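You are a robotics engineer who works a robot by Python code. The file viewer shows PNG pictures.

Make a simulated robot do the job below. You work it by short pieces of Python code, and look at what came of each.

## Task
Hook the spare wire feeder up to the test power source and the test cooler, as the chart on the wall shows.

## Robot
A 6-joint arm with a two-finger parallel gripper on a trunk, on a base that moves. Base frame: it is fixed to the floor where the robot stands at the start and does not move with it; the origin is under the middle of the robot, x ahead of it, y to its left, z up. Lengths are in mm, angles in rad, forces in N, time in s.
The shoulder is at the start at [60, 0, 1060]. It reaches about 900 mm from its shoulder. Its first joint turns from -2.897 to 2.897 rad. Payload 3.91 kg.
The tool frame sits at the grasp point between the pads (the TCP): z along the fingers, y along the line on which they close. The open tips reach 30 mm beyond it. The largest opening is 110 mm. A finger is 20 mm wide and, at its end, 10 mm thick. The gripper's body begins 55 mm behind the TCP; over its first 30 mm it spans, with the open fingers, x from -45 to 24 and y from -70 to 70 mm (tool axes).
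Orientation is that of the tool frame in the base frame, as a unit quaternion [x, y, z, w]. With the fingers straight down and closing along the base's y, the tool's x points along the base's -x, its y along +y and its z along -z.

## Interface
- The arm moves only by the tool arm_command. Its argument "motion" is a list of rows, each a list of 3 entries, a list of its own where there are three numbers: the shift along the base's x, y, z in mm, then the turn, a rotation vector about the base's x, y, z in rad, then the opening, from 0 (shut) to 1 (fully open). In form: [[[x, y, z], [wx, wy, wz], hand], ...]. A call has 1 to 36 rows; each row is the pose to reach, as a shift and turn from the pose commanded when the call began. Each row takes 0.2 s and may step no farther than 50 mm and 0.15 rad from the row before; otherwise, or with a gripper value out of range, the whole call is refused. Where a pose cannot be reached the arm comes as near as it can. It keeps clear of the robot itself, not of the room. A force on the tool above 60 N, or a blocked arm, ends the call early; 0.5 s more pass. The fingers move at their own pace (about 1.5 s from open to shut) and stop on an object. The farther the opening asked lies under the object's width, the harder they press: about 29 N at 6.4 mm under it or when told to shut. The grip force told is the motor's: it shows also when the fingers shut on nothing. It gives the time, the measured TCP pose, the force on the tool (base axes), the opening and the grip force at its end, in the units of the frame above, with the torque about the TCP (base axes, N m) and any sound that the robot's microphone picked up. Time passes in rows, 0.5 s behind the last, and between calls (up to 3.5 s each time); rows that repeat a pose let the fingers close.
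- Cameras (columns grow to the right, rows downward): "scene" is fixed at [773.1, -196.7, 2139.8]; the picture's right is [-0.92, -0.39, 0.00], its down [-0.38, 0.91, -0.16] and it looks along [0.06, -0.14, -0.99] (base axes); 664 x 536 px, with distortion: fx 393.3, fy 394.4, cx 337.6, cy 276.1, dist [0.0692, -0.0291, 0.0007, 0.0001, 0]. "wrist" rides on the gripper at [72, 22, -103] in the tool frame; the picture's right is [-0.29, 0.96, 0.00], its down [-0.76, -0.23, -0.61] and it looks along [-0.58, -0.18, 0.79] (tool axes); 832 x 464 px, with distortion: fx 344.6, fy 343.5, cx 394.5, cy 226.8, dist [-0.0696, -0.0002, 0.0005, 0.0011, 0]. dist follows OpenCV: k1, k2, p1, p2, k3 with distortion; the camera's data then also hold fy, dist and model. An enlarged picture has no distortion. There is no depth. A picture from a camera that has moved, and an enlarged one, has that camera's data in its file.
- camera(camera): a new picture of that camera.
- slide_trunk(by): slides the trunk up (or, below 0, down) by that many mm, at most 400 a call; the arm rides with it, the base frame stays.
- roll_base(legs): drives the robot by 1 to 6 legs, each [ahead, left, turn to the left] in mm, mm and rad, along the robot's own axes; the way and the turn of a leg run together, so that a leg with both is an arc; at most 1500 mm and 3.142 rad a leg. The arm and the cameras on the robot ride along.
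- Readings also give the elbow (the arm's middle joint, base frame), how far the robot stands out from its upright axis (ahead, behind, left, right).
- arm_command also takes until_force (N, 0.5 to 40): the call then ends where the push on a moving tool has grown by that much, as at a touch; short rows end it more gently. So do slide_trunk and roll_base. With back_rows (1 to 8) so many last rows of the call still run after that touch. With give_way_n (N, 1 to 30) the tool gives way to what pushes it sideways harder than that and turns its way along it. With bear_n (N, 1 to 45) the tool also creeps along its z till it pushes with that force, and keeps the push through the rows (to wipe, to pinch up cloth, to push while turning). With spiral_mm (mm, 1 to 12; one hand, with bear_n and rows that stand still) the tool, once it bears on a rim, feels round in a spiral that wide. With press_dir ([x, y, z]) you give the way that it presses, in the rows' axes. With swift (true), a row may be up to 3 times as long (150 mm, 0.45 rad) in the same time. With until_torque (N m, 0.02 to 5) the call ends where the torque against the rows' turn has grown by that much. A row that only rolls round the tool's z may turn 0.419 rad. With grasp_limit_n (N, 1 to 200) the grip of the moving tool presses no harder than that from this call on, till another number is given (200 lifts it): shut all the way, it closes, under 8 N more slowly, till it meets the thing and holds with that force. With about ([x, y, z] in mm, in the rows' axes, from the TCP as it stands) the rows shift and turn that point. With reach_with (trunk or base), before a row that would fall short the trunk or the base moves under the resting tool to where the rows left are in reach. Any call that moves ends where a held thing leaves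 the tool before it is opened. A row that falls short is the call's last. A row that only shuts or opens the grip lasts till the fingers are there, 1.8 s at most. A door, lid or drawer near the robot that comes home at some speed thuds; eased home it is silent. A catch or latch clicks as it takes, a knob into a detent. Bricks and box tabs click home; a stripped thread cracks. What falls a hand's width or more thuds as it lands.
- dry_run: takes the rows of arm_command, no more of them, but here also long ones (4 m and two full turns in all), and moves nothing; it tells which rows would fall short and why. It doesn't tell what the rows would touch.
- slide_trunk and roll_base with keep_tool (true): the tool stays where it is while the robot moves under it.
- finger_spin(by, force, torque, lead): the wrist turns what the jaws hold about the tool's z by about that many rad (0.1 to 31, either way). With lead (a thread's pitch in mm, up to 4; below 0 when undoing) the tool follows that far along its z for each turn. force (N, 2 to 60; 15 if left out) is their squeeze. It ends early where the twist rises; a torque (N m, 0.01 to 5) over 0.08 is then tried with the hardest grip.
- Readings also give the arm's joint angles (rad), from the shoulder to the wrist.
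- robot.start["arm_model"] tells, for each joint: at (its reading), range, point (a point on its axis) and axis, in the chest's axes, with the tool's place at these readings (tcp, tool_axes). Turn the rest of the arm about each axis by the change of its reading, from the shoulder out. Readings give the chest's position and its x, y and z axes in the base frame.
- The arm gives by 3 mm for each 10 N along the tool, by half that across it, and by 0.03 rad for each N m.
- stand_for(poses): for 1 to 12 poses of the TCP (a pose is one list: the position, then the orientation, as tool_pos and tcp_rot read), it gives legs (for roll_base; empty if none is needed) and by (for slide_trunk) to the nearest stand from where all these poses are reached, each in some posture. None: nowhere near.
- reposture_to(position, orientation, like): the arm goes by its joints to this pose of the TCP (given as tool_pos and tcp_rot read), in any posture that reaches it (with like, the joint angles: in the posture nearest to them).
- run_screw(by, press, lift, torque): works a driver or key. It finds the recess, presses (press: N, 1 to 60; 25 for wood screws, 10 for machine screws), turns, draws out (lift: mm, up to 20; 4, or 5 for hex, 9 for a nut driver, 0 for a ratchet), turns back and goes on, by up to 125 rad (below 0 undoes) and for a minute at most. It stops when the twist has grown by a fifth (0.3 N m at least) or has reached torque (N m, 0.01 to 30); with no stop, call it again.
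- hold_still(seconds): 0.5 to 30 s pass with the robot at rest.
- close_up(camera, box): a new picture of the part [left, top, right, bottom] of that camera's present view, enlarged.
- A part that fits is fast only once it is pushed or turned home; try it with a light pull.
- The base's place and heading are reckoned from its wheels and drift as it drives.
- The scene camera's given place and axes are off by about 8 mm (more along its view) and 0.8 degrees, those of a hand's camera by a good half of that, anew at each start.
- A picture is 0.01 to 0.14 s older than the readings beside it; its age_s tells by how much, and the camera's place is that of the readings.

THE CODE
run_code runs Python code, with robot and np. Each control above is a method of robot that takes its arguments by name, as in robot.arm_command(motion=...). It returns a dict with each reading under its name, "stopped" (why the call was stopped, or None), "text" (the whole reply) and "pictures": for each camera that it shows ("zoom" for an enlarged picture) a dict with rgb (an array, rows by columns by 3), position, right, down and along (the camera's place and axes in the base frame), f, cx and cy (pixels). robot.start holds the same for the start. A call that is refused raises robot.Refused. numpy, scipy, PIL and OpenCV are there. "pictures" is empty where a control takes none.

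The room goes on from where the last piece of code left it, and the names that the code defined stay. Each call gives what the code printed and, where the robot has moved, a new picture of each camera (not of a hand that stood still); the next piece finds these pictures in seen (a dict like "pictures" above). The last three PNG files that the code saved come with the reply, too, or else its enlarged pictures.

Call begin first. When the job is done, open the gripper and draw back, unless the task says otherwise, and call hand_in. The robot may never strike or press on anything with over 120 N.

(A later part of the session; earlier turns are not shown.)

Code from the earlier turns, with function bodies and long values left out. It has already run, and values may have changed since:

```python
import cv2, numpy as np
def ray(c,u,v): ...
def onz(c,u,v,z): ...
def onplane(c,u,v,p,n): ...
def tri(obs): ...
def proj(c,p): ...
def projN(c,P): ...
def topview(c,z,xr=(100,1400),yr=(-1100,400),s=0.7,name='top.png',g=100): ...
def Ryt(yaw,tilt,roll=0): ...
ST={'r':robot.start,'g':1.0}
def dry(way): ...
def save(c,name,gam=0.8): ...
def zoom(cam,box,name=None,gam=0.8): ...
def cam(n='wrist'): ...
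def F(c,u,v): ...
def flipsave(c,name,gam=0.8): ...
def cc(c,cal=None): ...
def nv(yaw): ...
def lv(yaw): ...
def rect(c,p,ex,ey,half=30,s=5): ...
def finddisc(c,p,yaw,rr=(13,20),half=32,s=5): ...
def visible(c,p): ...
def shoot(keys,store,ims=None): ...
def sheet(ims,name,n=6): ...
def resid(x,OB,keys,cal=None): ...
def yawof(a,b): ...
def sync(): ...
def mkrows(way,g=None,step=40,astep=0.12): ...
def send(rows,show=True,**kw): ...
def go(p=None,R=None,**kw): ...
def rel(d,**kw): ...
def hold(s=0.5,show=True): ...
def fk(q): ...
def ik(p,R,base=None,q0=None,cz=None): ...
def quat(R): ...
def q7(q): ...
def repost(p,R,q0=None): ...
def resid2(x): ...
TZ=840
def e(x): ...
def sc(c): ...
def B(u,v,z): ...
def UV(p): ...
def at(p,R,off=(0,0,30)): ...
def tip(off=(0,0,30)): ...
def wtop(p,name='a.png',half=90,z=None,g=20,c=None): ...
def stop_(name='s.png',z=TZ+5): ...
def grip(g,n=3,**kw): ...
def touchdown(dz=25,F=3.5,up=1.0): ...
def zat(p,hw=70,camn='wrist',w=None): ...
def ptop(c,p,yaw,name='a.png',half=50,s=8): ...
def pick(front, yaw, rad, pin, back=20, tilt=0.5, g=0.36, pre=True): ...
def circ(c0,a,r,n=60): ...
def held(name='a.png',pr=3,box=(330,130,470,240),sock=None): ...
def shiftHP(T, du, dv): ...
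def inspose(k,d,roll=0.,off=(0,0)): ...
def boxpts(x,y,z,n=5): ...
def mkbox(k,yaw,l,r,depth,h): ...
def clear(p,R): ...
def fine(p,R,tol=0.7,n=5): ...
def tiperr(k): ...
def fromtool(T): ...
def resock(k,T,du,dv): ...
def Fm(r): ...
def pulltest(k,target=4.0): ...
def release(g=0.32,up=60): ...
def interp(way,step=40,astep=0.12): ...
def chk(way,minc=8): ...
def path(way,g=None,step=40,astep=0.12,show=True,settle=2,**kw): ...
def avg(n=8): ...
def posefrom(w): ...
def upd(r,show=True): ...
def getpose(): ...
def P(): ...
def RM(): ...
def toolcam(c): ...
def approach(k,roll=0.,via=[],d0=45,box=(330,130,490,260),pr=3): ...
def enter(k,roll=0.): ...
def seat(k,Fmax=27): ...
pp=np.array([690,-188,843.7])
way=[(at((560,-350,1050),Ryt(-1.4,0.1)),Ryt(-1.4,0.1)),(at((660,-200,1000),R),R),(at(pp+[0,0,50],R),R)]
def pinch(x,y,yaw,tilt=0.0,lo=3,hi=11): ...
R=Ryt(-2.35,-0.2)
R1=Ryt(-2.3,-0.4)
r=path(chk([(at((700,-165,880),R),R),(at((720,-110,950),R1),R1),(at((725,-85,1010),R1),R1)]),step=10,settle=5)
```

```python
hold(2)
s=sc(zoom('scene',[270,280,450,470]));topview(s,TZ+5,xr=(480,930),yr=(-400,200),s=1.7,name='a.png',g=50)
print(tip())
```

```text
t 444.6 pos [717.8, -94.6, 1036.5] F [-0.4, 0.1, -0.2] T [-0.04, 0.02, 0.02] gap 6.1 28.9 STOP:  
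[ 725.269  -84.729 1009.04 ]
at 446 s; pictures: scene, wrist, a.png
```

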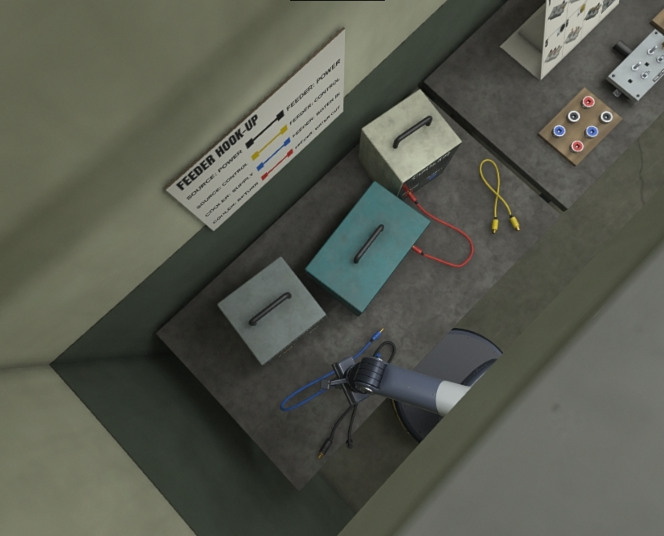

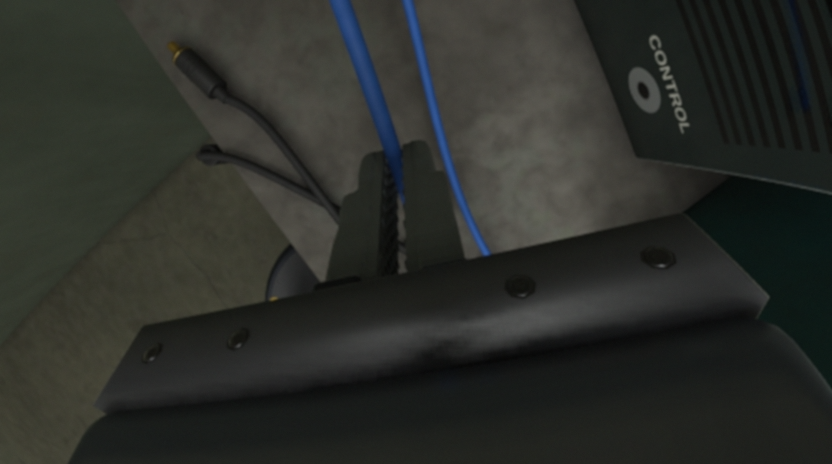

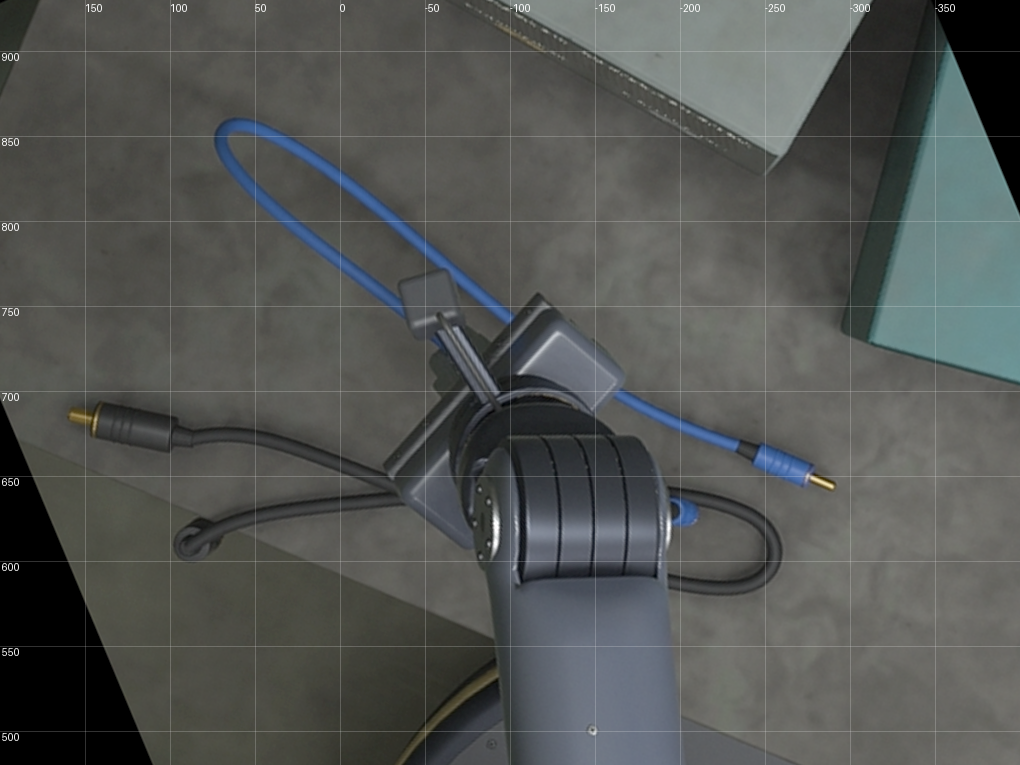

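```python
R=Ryt(-2.25,-0.3);R1=Ryt(-2.2,-0.1);R2=Ryt(-2.2,0.0)
r=path(chk([(at((690,-150,1030),R),R),(at((660,-235,1010),R1),R1),(at((660,-235,930),R2),R2)]),step=10,settle=5);print(Fm(r))
s=sc(zoom('scene',[280,250,460,440]));topview(s,TZ+5,xr=(430,880),yr=(-550,50),s=1.7,name='a.png',g=50)
```

```text
chk ok [-0.348  0.594  1.57  -0.     0.977  2.16 ] (21, 'body', 'f')
t 453.6 pos [660.6, -235.4, 961.1] F [-0.2, 0.2, -0.3] T [0.06, -0.05, 0.02] gap 6.1 28.8 STOP:  
[ 0.47  0.22 -0.52]
at 454 s; pictures: scene, wrist, a.png
```

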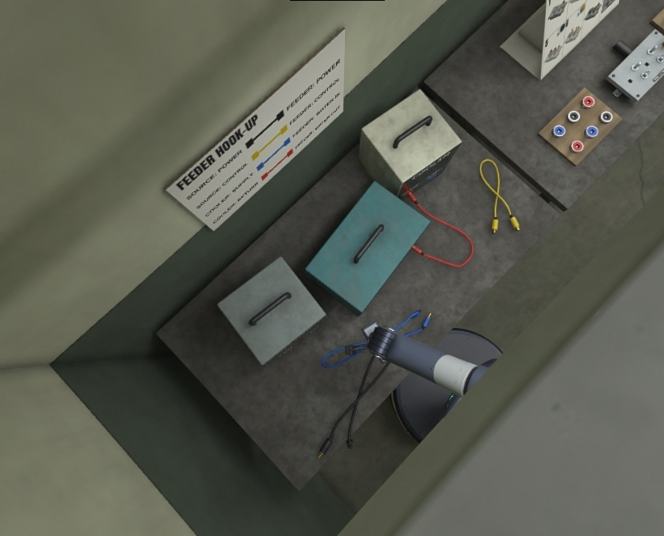

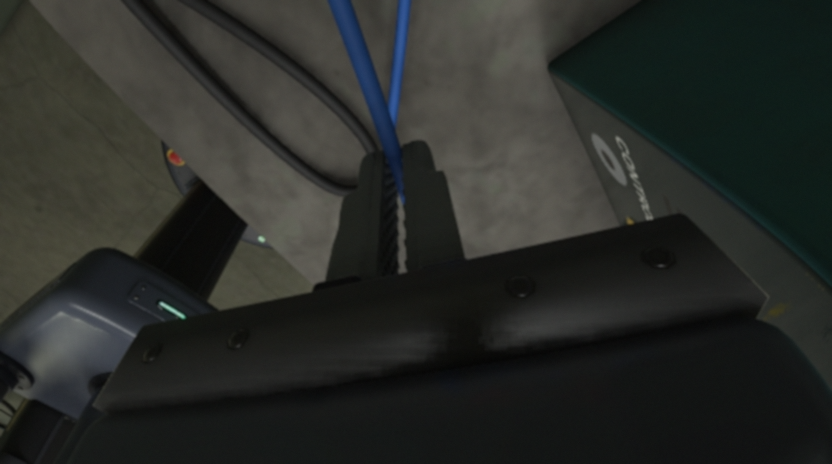

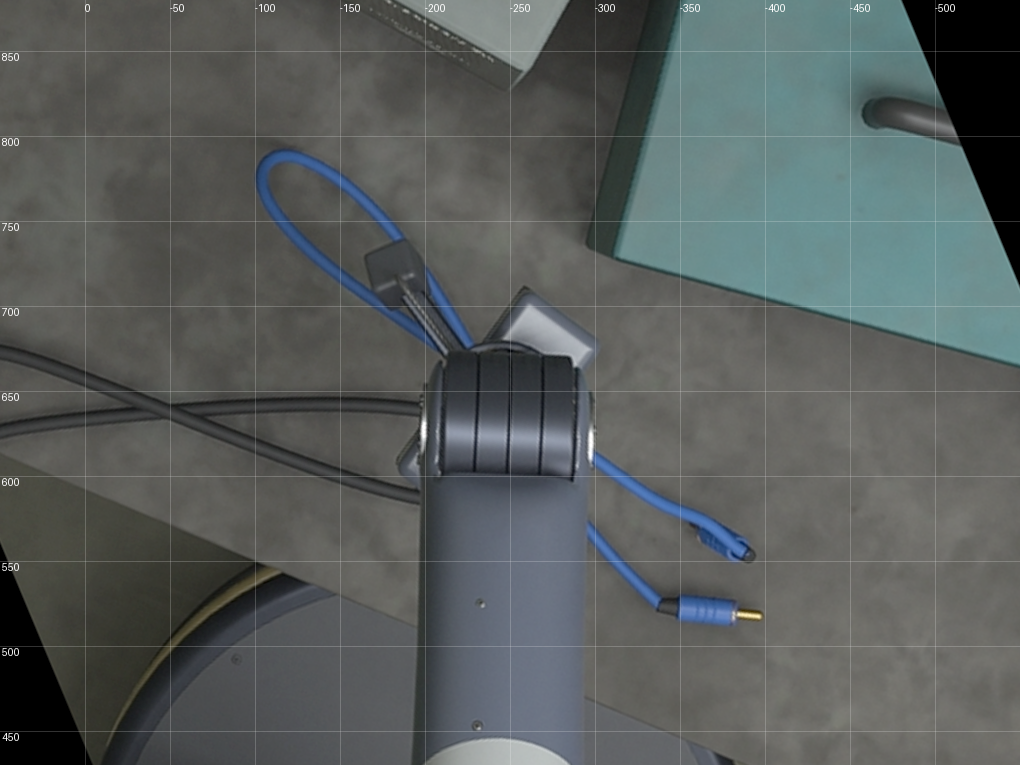

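```python
R=Ryt(-2.0,-0.1);R1=Ryt(-1.98,0.0)
r=path(chk([(at((660,-235,1000),Ryt(-2.1,-0.1)),Ryt(-2.1,-0.1)),(at((645,-290,1010),R),R)]),step=10,settle=8)
r=path(chk([(at((645,-290,965),R),R),(at((660,-250,900),R1),R1),(at((672,-225,862),R1),R1)]),step=8,settle=4);print(Fm(r))
s=sc(zoom('scene',[280,250,460,440]));topview(s,TZ+5,xr=(430,880),yr=(-550,50),s=1.7,name='a.png',g=50)
```

```text
chk ok [-0.166  0.44   1.529  0.107  1.154  1.736] (21, 'body', 'f')
t 457.9 pos [645.0, -292.9, 1040.6] F [0.5, 0.3, -1.6] T [0.03, 0.05, 0.01] gap 6.1 28.7 STOP:  
chk ok [-0.371  0.748  1.567 -0.     0.826  1.964] (10, 'body', 'f')
t 464.0 pos [672.7, -225.8, 891.6] F [-0.4, 0.4, 0.2] T [0.0, -0.01, 0.07] gap 6.1 29.2 STOP:  
[-0.67  0.26 -0.24]
at 465 s; pictures: scene, wrist, a.png
```

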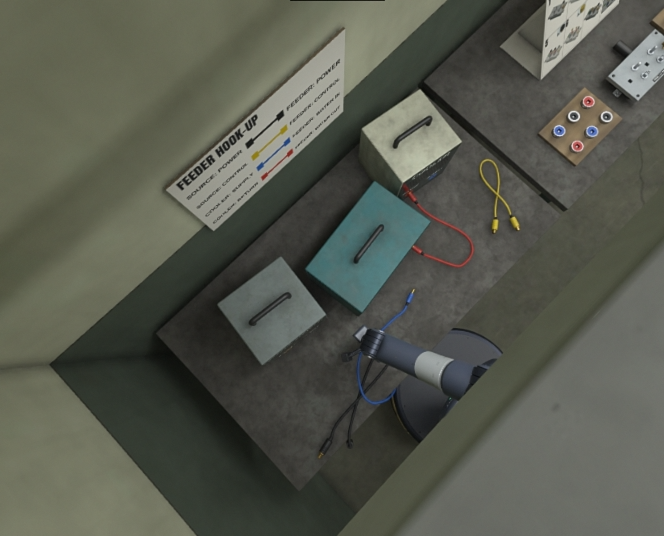

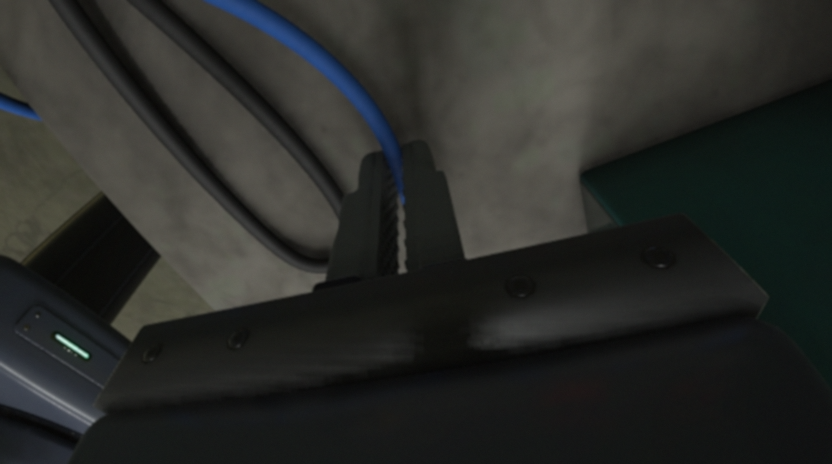

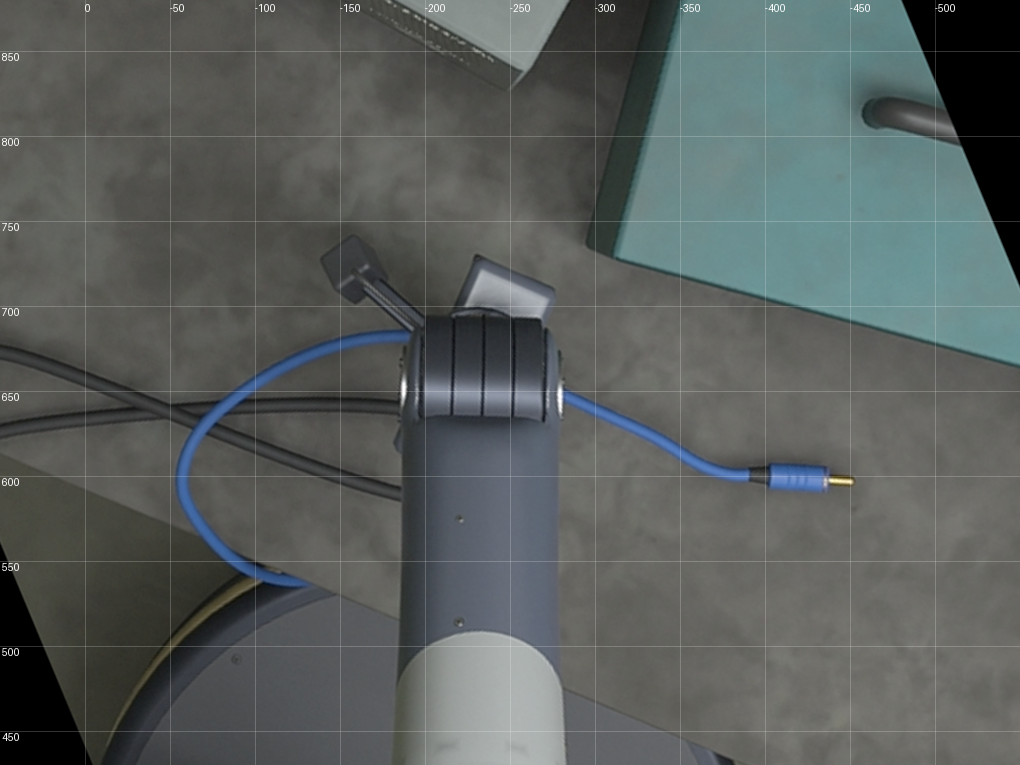

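```python
R0_=Ryt(-1.98,0,0.1);R1=Ryt(-1.96,0,0.4);R2=Ryt(-1.96,0,0.8)
way=[(at((650,-225,950),R0_),R0_),(at(B(610,20,1100),R1),R1),(at(B(590,20,1250),R2),R2)]
r=path(chk(way),step=12,astep=0.08,settle=5);print(Fm(r),r['joint angles'])
zoom('scene',[300,280,500,470],'b.png');
```

```text
chk ok [-0.8   -0.318  1.747 -0.596  1.164  2.456] (23, 'body', 'f')
t 476.9 pos [535.6, -195.4, 1271.9] F [-0.2, 0.3, -0.7] T [0.0, 0.03, 0.03] gap 6.1 28.8 STOP:  
[ 0.1   0.05 -0.87] [-0.791, -0.321, 0.0, 1.747, -0.588, 1.161, 2.449]
at 477 s; pictures: scene, wrist, b.png
```

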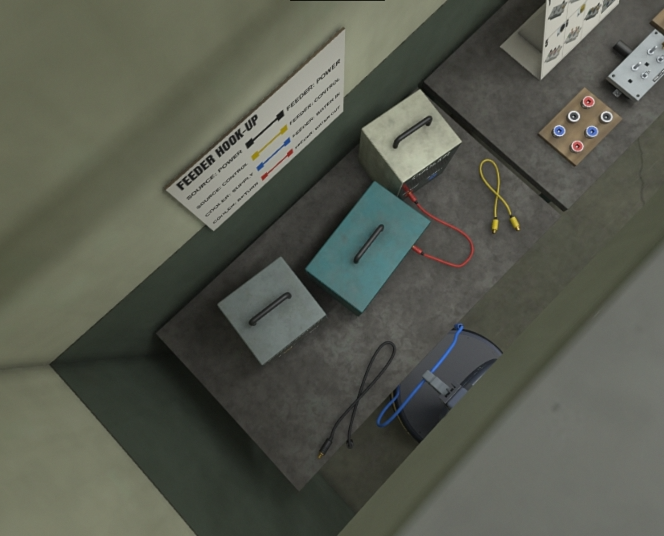

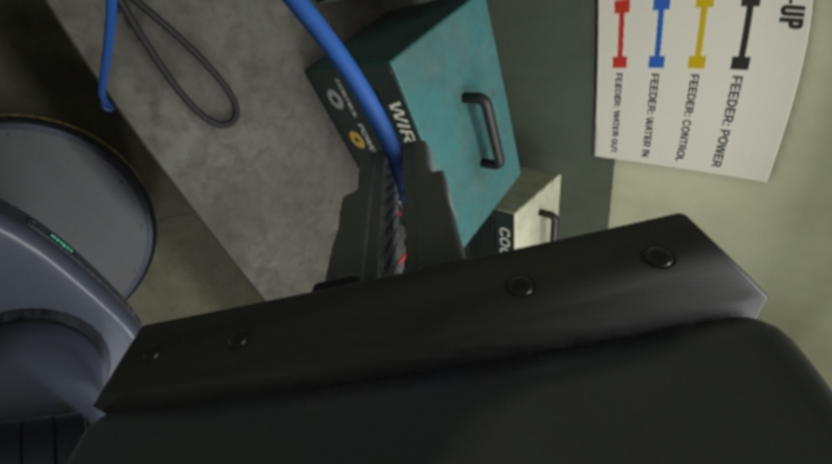

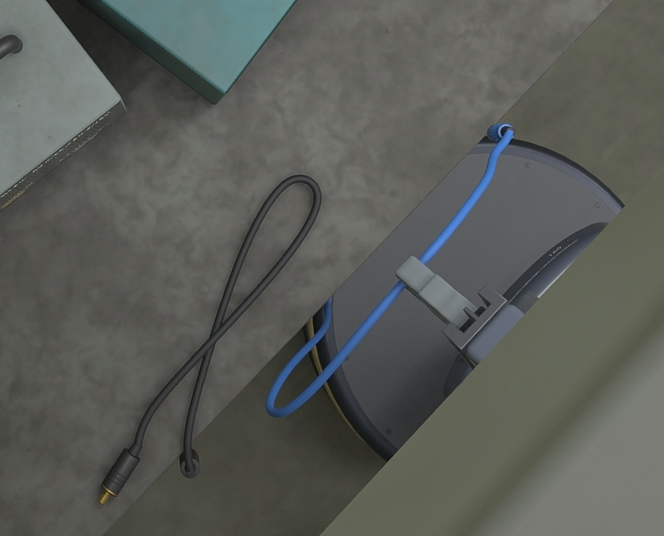

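```python
R2=Ryt(-1.96,0,0.75)
r=path(chk([(at(B(575,20,1320),R2),R2)]),step=6,until_force=4,settle=0)
r=upd(robot.slide_trunk(by=80));sync();print(r['chest position'],r['trunk travel left (down, up)'])
hold(2)
zoom('scene',[320,290,520,480],'b.png');
```

```text
chk ok [-0.825 -0.295  1.501 -0.534  1.399  2.342] (387, 'body', 'f')
t 480.2 pos [521.6, -190.2, 1341.1] F [-0.5, 0.2, -1.2] T [0.02, -0.01, -0.01] gap 6.1 29.1 STOP:  
t 482.5 pos [522.4, -191.1, 1420.5] F [-0.7, 0.0, -0.9] T [0.03, 0.04, 0.02] gap 6.1 28.7 STOP:  
[166.3, -195.3, 1137.5] [-580.0, 10.0]
t 485.2 pos [522.2, -190.7, 1420.4] F [0.1, -0.5, -1.6] T [0.0, 0.02, -0.01] gap 6.1 28.5 STOP:
at 486 s; pictures: scene, wrist, b.png
```

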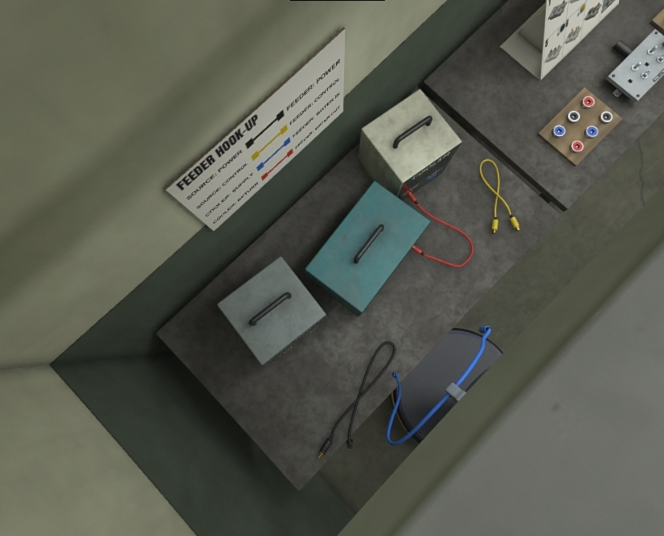

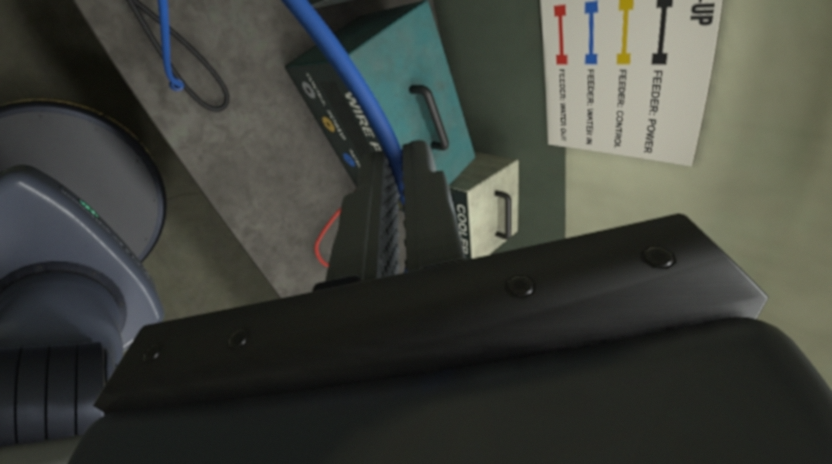

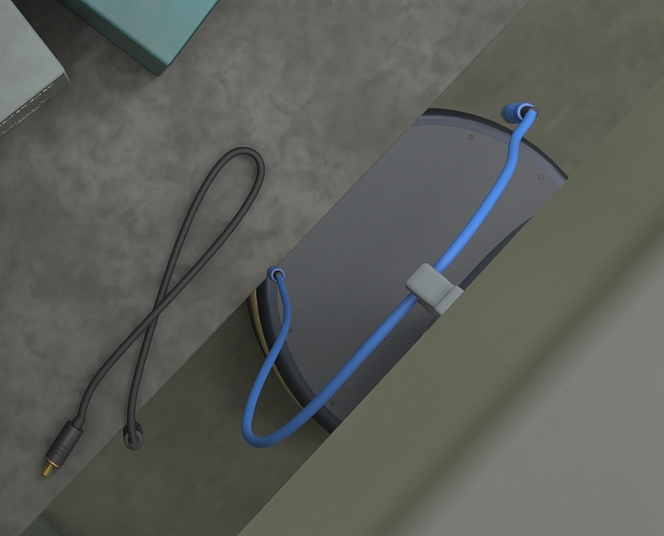

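```python
s=sc(seen['scene']);w=cc(seen['wrist'])
p,e_=tri([(s,395,374),(w,176,84)]);print(UV(p),e_,UV(tip()))
for z in (1300,1350): print(UV(onz(s,487,329,z)),UV(onz(s,392,443,z)))
```

```text
[590.019  55.263 922.135] [0.364 0.364] [ 574.092   20.146 1399.02 ]
[ 574.076 -140.13  1300.   ] [ 560.087  172.483 1300.   ]
[ 586.223 -126.482 1350.   ] [ 573.042  168.08  1350.   ]
at 490 s; pictures: none, as the robot has not moved
```

```python
def W(u,v,z,yaw,tilt=0,roll=0):
    R=Ryt(yaw,tilt,roll);return (at(B(u,v,z),R),R)
way=[W(640,-60,1430,-1.98,0,0.7),W(715,-260,1430,-2.0,0,0.65)]
r=path(chk(way),step=12,settle=6);hold(3)
s=sc(cam('scene'));w=cc(cam());save(s,'a.png')
```

```text
chk ok [0.437 0.083 1.054 0.239 1.398 1.207] (455, 'body', 'f')
t 500.8 pos [549.6, -504.7, 1454.2] F [1.1, 0.1, -1.4] T [0.01, -0.02, 0.0] gap 6.1 28.8 STOP:  
t 504.5 pos [549.6, -504.7, 1454.1] F [0.7, -0.5, -0.8] T [0.01, 0.02, 0.02] gap 6.1 29.4 STOP:
at 506 s; pictures: scene, wrist, a.png
```

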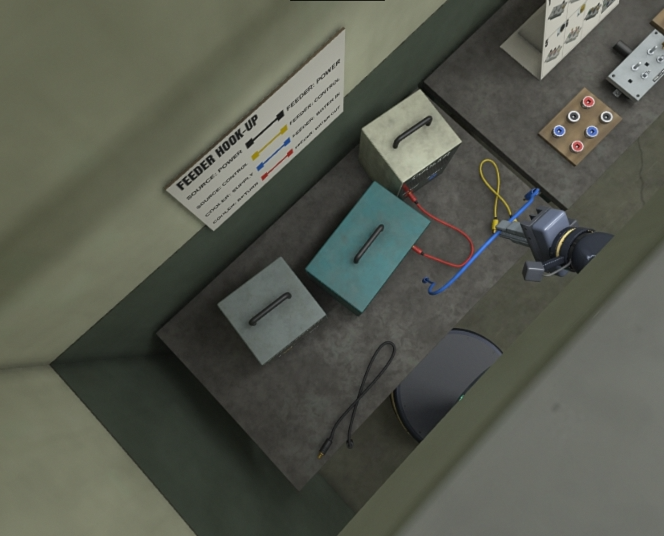

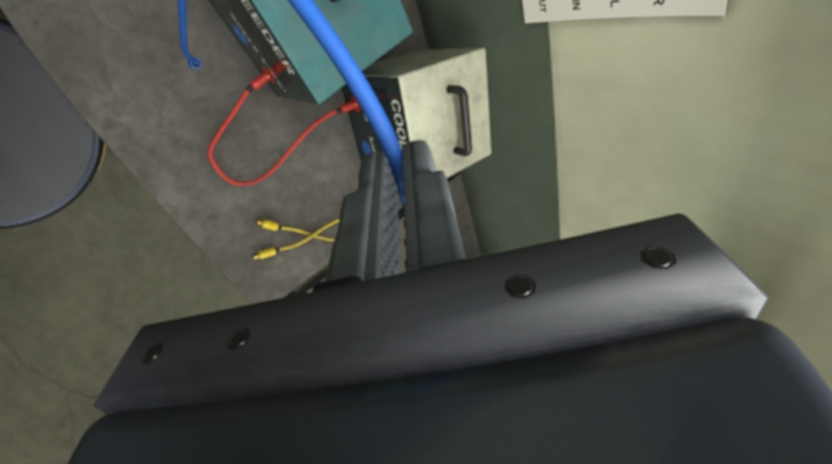

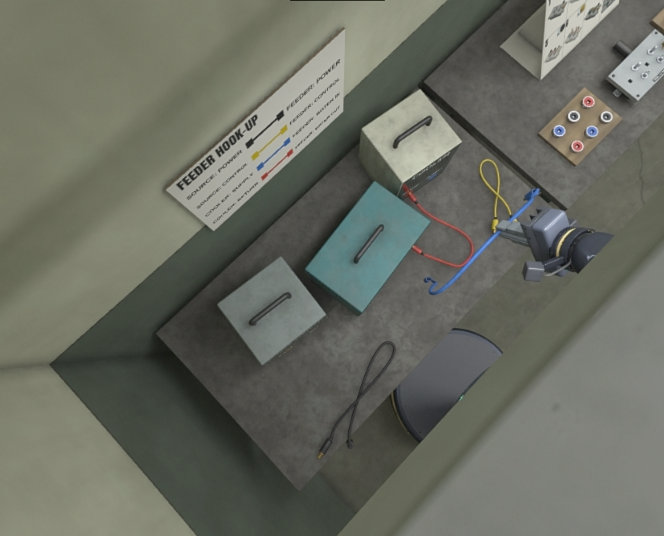

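```python
way=[W(715,-255,1365,-2.0,0,0.65),W(720,-170,1300,-2.05,0,0.6),W(725,-90,1170,-2.1,0,0.5),W(725,-60,1070,-2.1,0,0.4)]
r=path(chk(way),step=10,settle=4)
stop_('a.png');
```

```text
chk ok [-0.205  0.328  1.809 -0.224  0.638  2.073] (129, 'body', 'f')
t 520.8 pos [639.4, -324.6, 1098.0] F [0.4, -0.1, -1.1] T [0.03, -0.01, 0.0] gap 6.1 28.7 STOP:
at 522 s; pictures: scene, wrist, a.png
```

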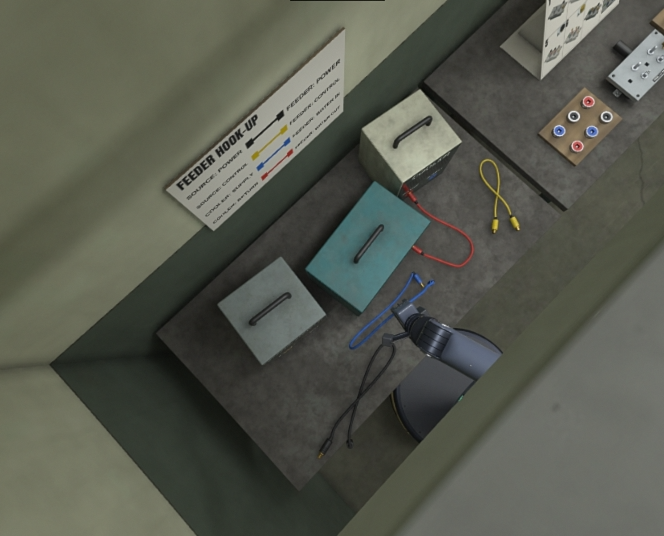

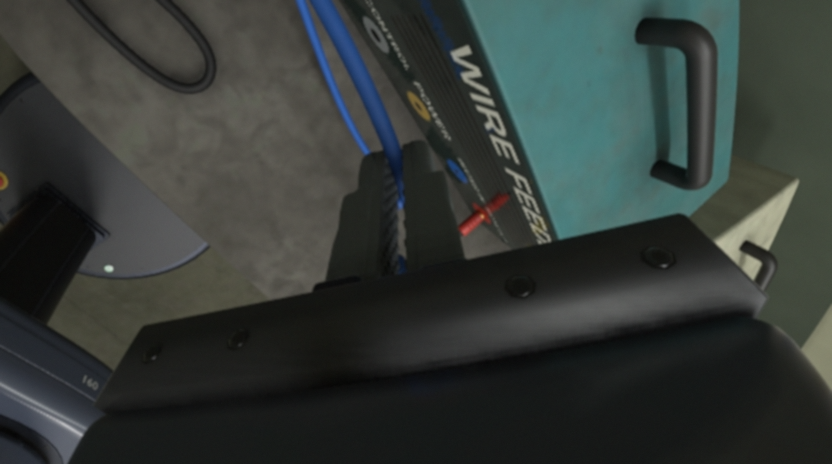

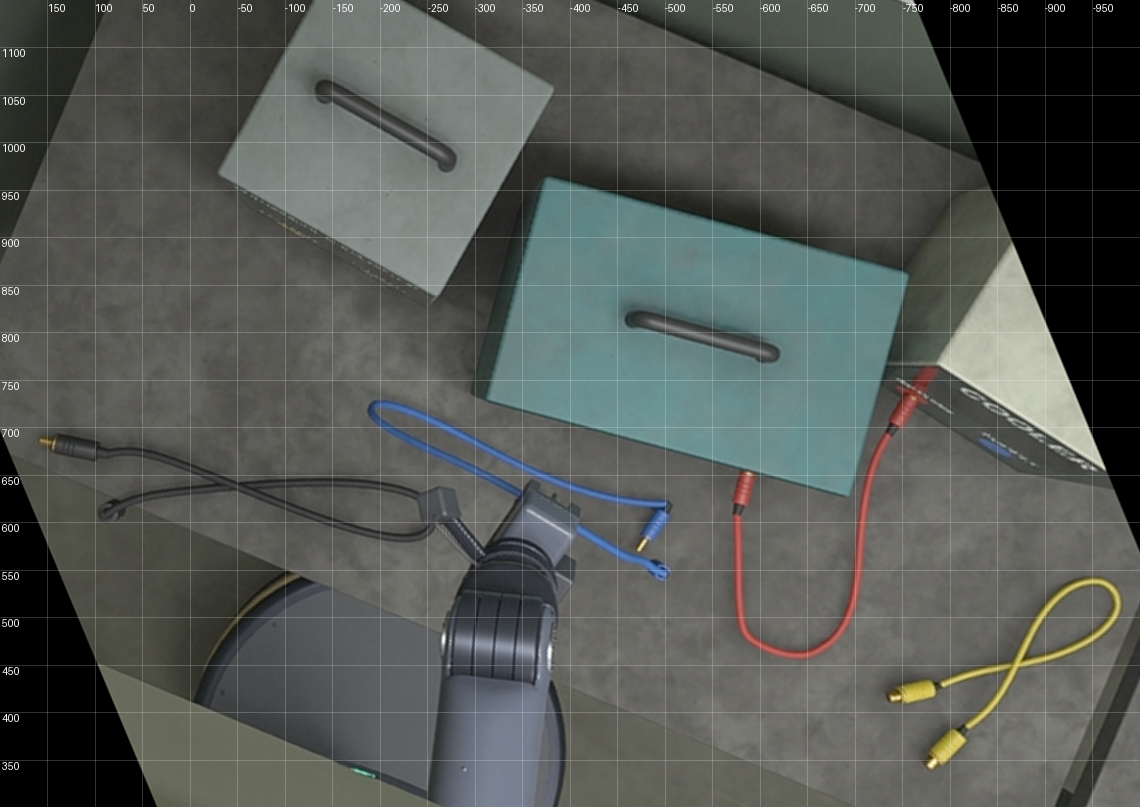

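```python
way=[W(710,-10,1000,-2.1,0,0.3),W(695,40,930,-2.1,0,0.2)]
r=path(chk(way),step=8,settle=4)
s=sc(zoom('scene',[280,250,460,440]));topview(s,TZ+5,xr=(430,880),yr=(-550,50),s=1.7,name='a.png',g=50)
```

```text
chk ok [-0.429  0.69   1.762 -0.214  0.53   2.318] (41, 'body', 'f')
t 527.0 pos [654.9, -222.6, 960.6] F [-0.5, -0.5, 0.0] T [0.05, -0.01, 0.01] gap 6.1 28.7 STOP:
at 527 s; pictures: scene, wrist, a.png
```

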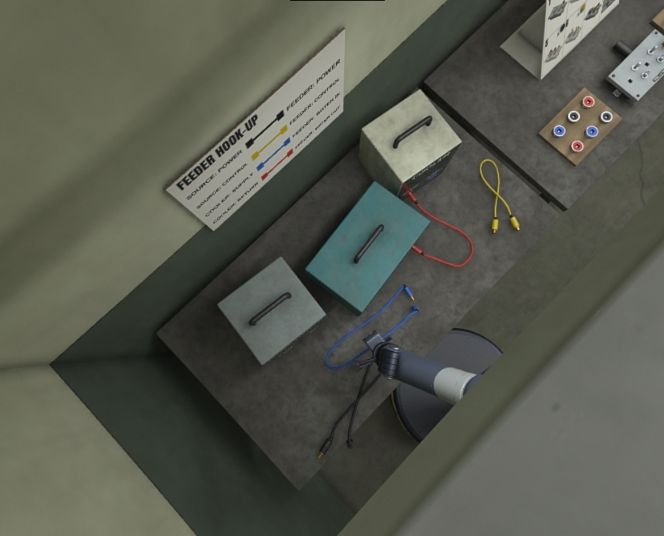

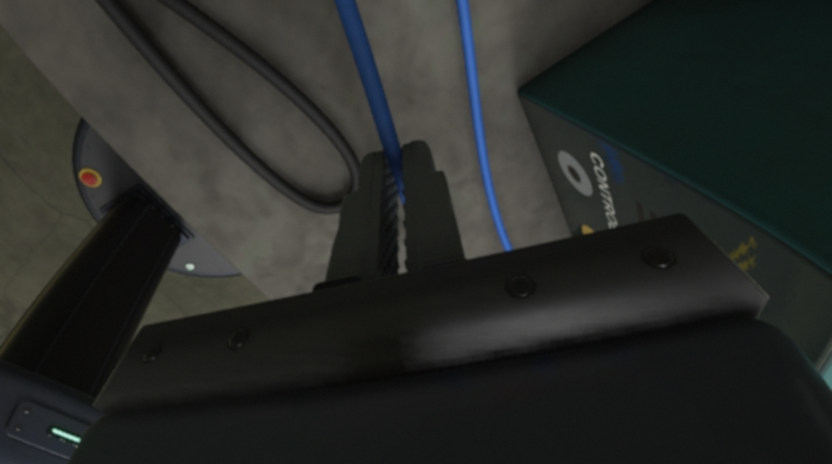

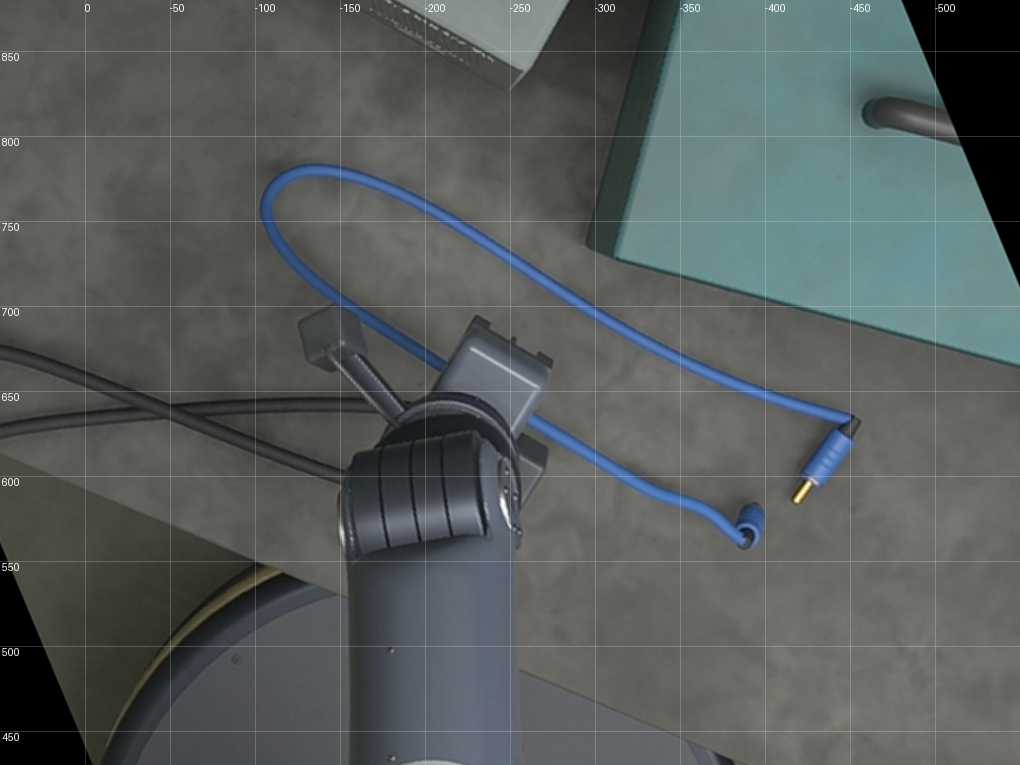

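```python
R=Ryt(-2.15,0,0.05)
r=path(chk([(at((668,-185,895),R),R),(at((680,-160,856),R),R)]),step=7,settle=4)
send([[[0,0,0],[0,0,0],g] for g in (0.1,0.2,0.3,0.3)]);ST['g']=0.3
r=rel((0,0,25),step=5,settle=3)
r=rel((0,0,100),step=20,settle=3)
hold(2)
s=sc(zoom('scene',[280,250,460,440]));topview(s,TZ+7.5,xr=(430,880),yr=(-550,50),s=1.7,name='a.png',g=50)
```

```text
chk ok [-0.529  0.943  1.554 -0.058  0.608  2.338] (48, 'body', 'f')
t 530.9 pos [678.7, -161.0, 887.4] F [-0.5, -0.9, -0.2] T [0.0, 0.0, -0.05] gap 6.1 29.4 STOP:  
t 532.6 pos [680.1, -159.7, 886.7] F [-1.1, 0.1, -0.2] T [0.01, -0.02, -0.01] gap 32.9 0.1 STOP:  
t 534.3 pos [679.1, -161.2, 911.4] F [0.1, 0.1, -0.4] T [-0.03, 0.0, 0.0] gap 32.9 0.0 STOP:  
t 536.0 pos [680.3, -159.6, 1010.2] F [0.0, 0.1, 0.2] T [0.01, -0.03, 0.0] gap 32.9 0.0 STOP:  
t 538.0 pos [680.3, -159.7, 1010.0] F [0.0, -0.8, 0.0] T [0.0, 0.02, 0.01] gap 32.9 0.0 STOP:
at 538 s; pictures: scene, wrist, a.png
```

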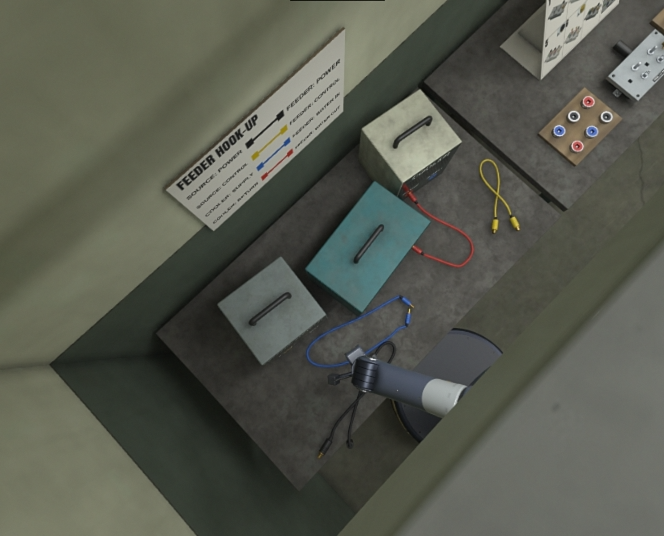

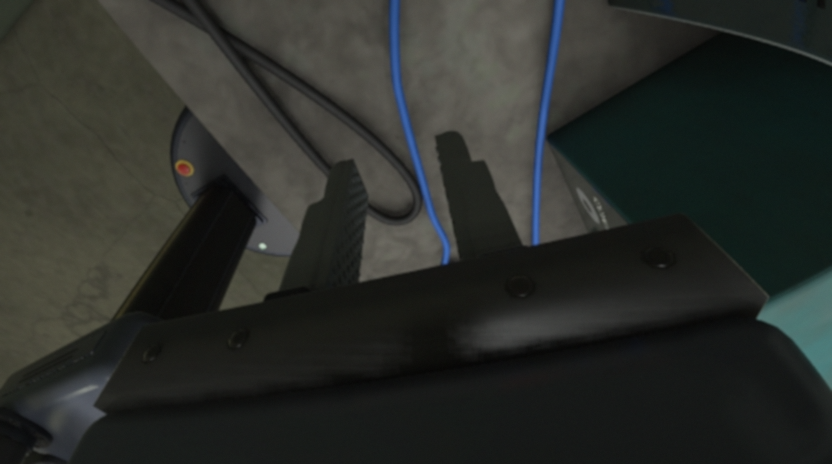

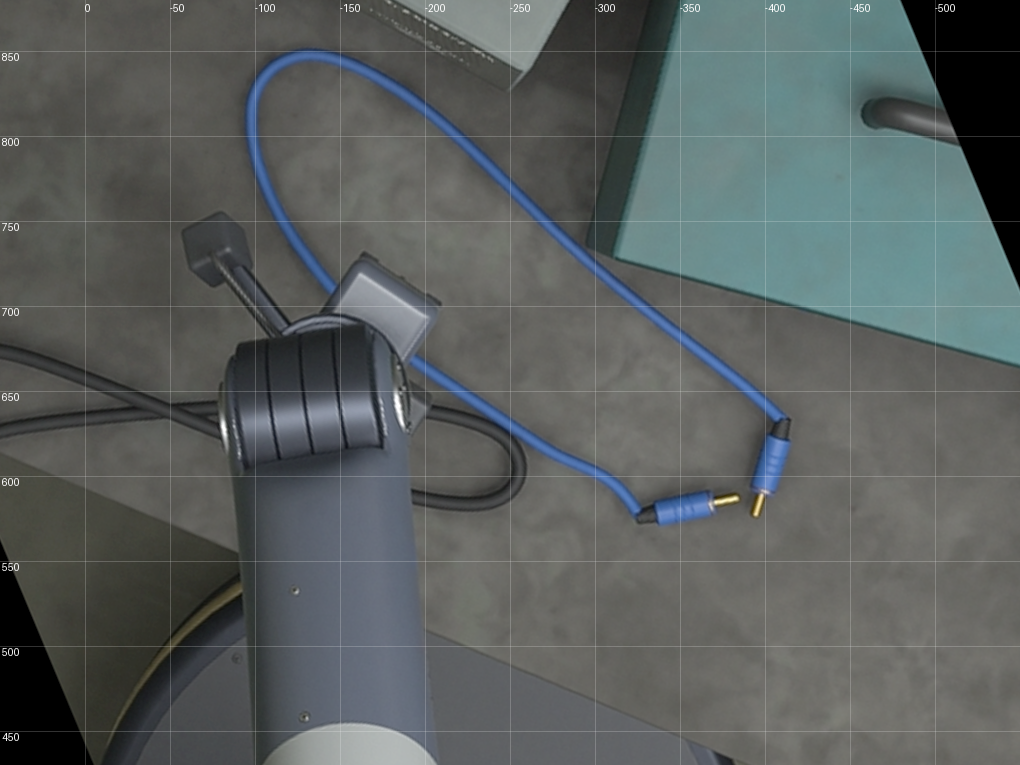

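```python
pc=np.array([610,-404,TZ+7.5]);R=Ryt(-0.24,0.05)
way=[(at((600,-250,1000),Ryt(-1.2,0.05)),Ryt(-1.2,0.05)),(at(pc+[0,0,130],R),R),(at(pc+[5,0,60],R),R)]
r=path(chk(way),g=0.5,step=25,settle=4)
c=zat(pc,130);ptop(c,pc,-0.24)
```

```text
chk ok [ 0.058  0.774  1.671  0.017  0.647 -0.219] (44, 'bump', 'f')
t 542.7 pos [615.5, -406.2, 938.3] F [-0.6, 0.9, 0.3] T [0.02, 0.04, 0.0] gap 55.0 0.0 STOP:
at 543 s; pictures: scene, wrist, a.png
```

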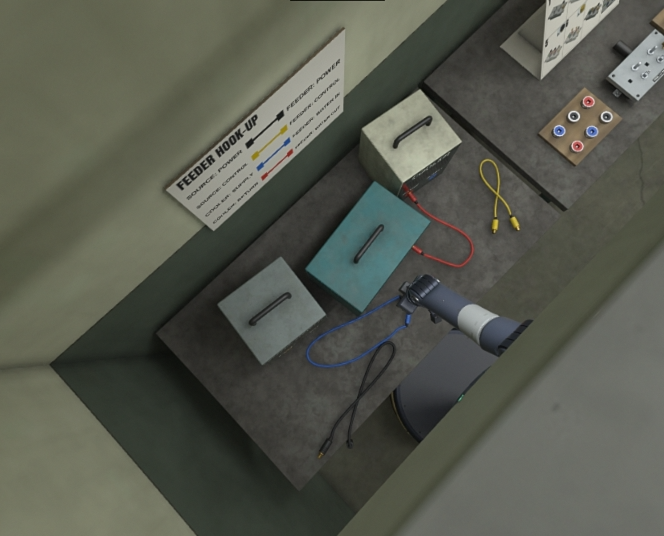

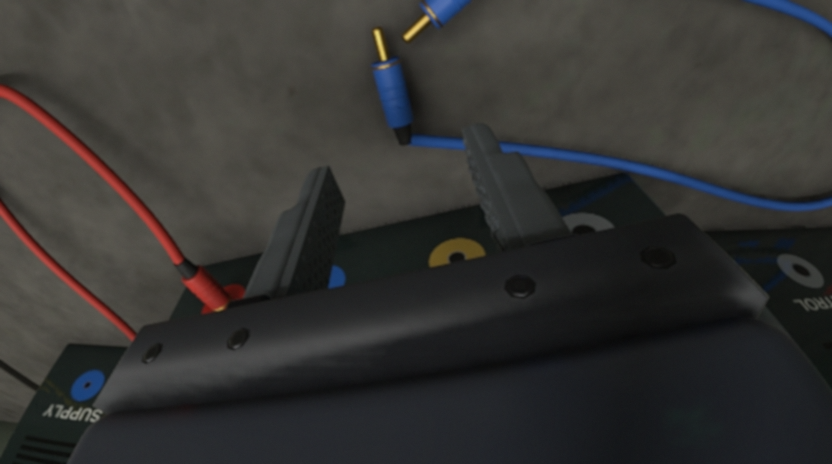

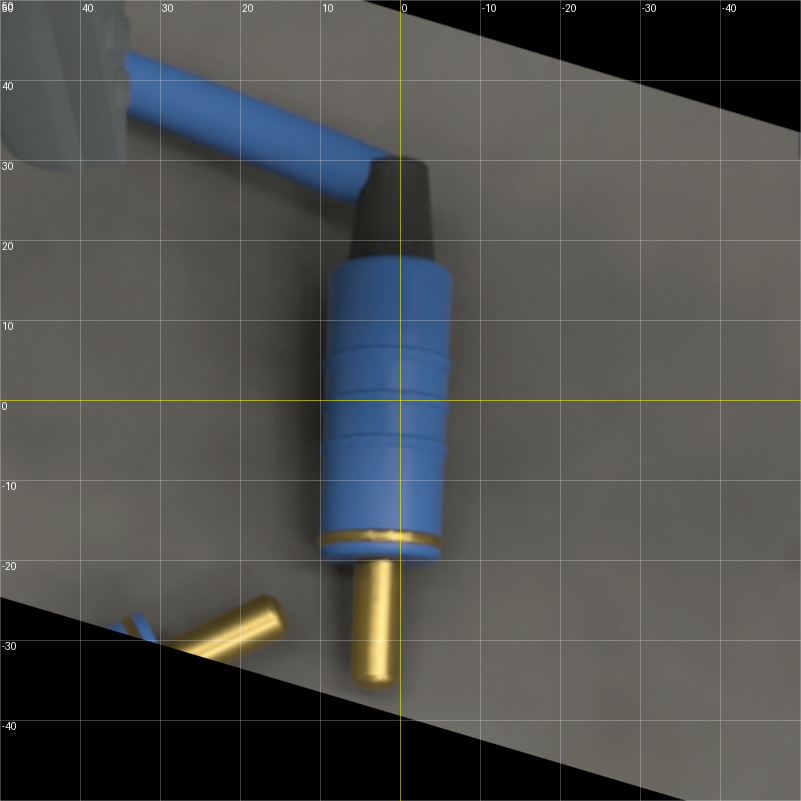

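```python
pp=pc-1*nv(-0.24)+1.7*lv(-0.24);R=Ryt(-0.28,0)
path(chk([(at((pp[0],pp[1],880),R),R)]),g=0.29,settle=4,step=15)
pinch(pp[0],pp[1],-0.28,0,12,17)
way=[]
for (x,y,z,yw) in[(605,-406,865,-0.28),(580,-425,865,0.6),(565,-440,865,1.5),(562,-450,865,2.1),(562,-450,848,2.1)]:
    R=Ryt(yw,0.0);way.append((at((x,y,z),R),R))
r=path(chk(way),step=10,astep=0.1,settle=3)
touchdown(12,up=0.5)
send([[[0,0,0],[0,0,0],g] for g in (0.16,0.3,0.3)]);ST['g']=0.3
r=rel((0,0,90),step=15,settle=3);hold(1)
s=sc(zoom('scene',[280,250,460,440]));topview(s,TZ+7.5,xr=(430,880),yr=(-600,0),s=1.7,name='a.png',g=50)
```

```text
chk ok [ 0.054  0.847  1.648 -0.     0.646 -0.162] (45, 'bump', 'f')
t 544.0 pos [611.2, -404.2, 911.3] F [0.5, -0.2, 0.1] T [-0.02, 0.01, 0.0] gap 32.1 0.1 STOP:  
chk ok [ 0.054  0.91   1.641 -0.     0.591 -0.162] (45, 'bump', 'f')
t 547.2 pos [612.1, -405.5, 870.6] F [-1.1, -0.7, -0.3] T [0.02, -0.01, 0.0] gap 32.1 0.0 STOP: stopped in row 9: the force on the tool changed by as much a 
STOPPED stopped in row 9: the force on the tool changed by as much as was asked; the commanded pose now lies on the row's line, as far along as the tool got [612.1, -405.5, 870.6] [-1.1, -0.7, -0.3]
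low corner z 839.8305740142985
t 547.9 pos [612.1, -405.5, 870.8] F [-0.4, 0.5, 0.3] T [0.0, -0.01, 0.01] gap 32.1 0.1 STOP:  
t 550.1 pos [611.2, -404.9, 870.6] F [0.1, 0.6, -0.4] T [-0.03, 0.0, 0.0] gap 13.5 28.6 STOP:  
chk ok [ 0.209  0.903  1.7   -0.     0.538 -2.697] (41, 'body', 'f')
t 556.7 pos [559.4, -449.7, 879.4] F [-0.3, 0.0, -1.1] T [-0.01, 0.02, 0.0] gap 13.4 28.5 STOP:  
t 558.4 pos [560.6, -448.2, 870.8] F [-0.5, -0.6, 1.1] T [-0.03, 0.0, 0.02] gap 13.4 29.1 STOP: stopped in row 6: the force on the tool changed by as much a 
STOPPED stopped in row 6: the force on the tool changed by as much as was asked; the commanded pose now lies on the row's line, as far along as the tool got [560.6, -448.2, 870.8] [-0.5, -0.6, 1.1]
low corner z 839.6885974707377
t 559.1 pos [560.4, -448.6, 871.2] F [0.1, 0.2, 0.3] T [0.01, 0.0, -0.02] gap 13.4 29.7 STOP:  
t 560.1 pos [559.4, -448.6, 870.4] F [-1.2, 0.2, -0.8] T [0.0, 0.02, 0.02] gap 33.1 0.0 STOP:  
t 562.0 pos [560.5, -448.6, 961.7] F [-0.2, 0.2, 0.2] T [-0.02, -0.01, -0.02] gap 33.1 0.1 STOP:  
t 563.0 pos [560.5, -448.6, 961.6] F [-0.5, -0.7, 0.3] T [0.0, -0.03, -0.01] gap 33.1 0.0 STOP:
at 563 s; pictures: scene, wrist, a.png
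```

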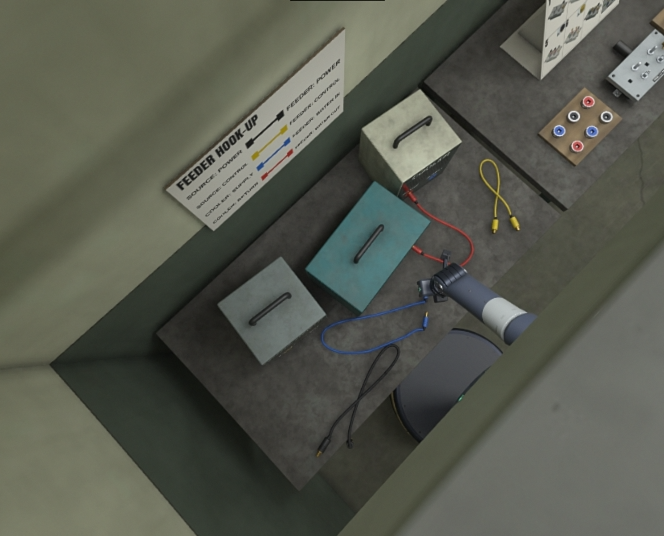

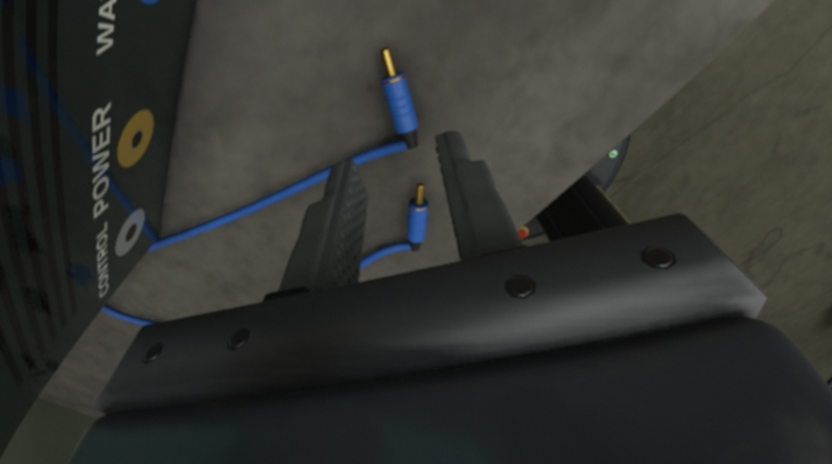

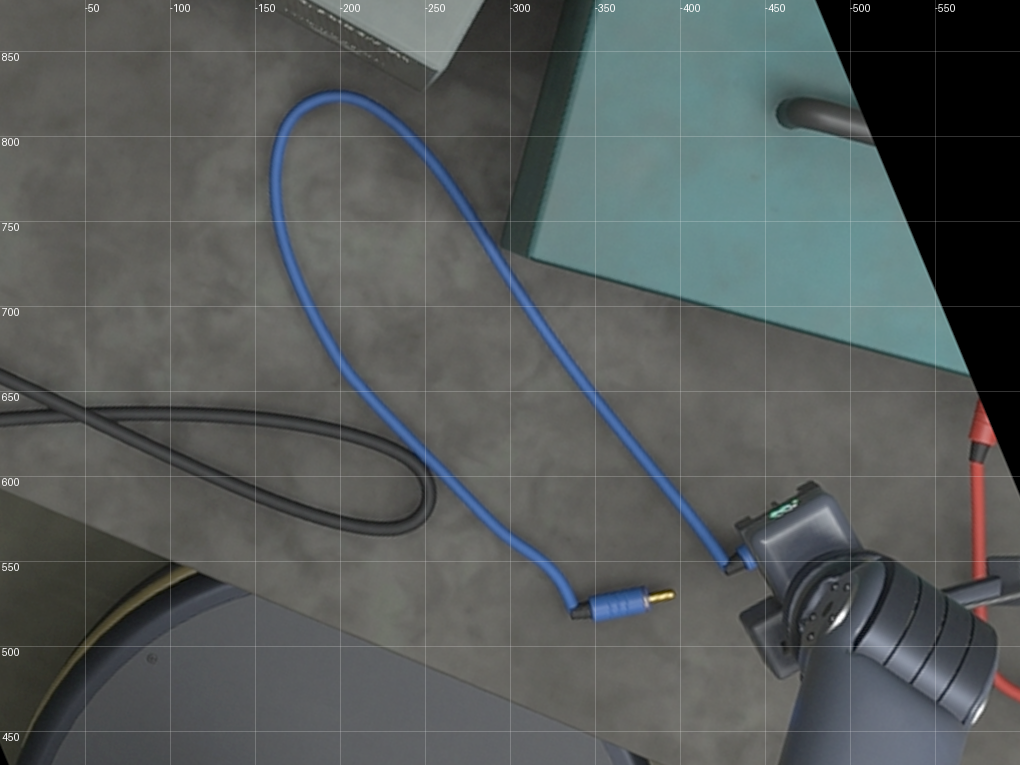

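```python
w=cc(seen['wrist']);a=onz(w,411,145,847.5);b=onz(w,386,48,847.5);print(a,b)
yaw=np.arctan2(*(b-a)[1::-1]);pc=b-32*nv(yaw);print(yaw,pc)
R=Ryt(yaw,0.1)
way=[(at((540,-440,940),Ryt(1.0,0.05)),Ryt(1.0,0.05)),(at(pc+10*nv(yaw)+[0,0,60],R),R)]
r=path(chk(way),g=0.55,step=25,astep=0.14,settle=4)
c=zat(pc,130);ptop(c,pc,yaw)
```

```text
[ 544.895 -422.344  847.5  ] [ 574.517 -477.291  847.5  ]
-1.0763532165655385 [ 559.332 -449.124  847.5  ]
chk ok [ 0.195  0.734  1.764 -0.09   0.557  0.567] (57, 'body', 'f')
t 568.9 pos [564.3, -457.1, 938.7] F [-0.7, 0.2, 0.0] T [0.0, -0.01, 0.03] gap 60.1 0.0 STOP:
at 569 s; pictures: scene, wrist, a.png
```

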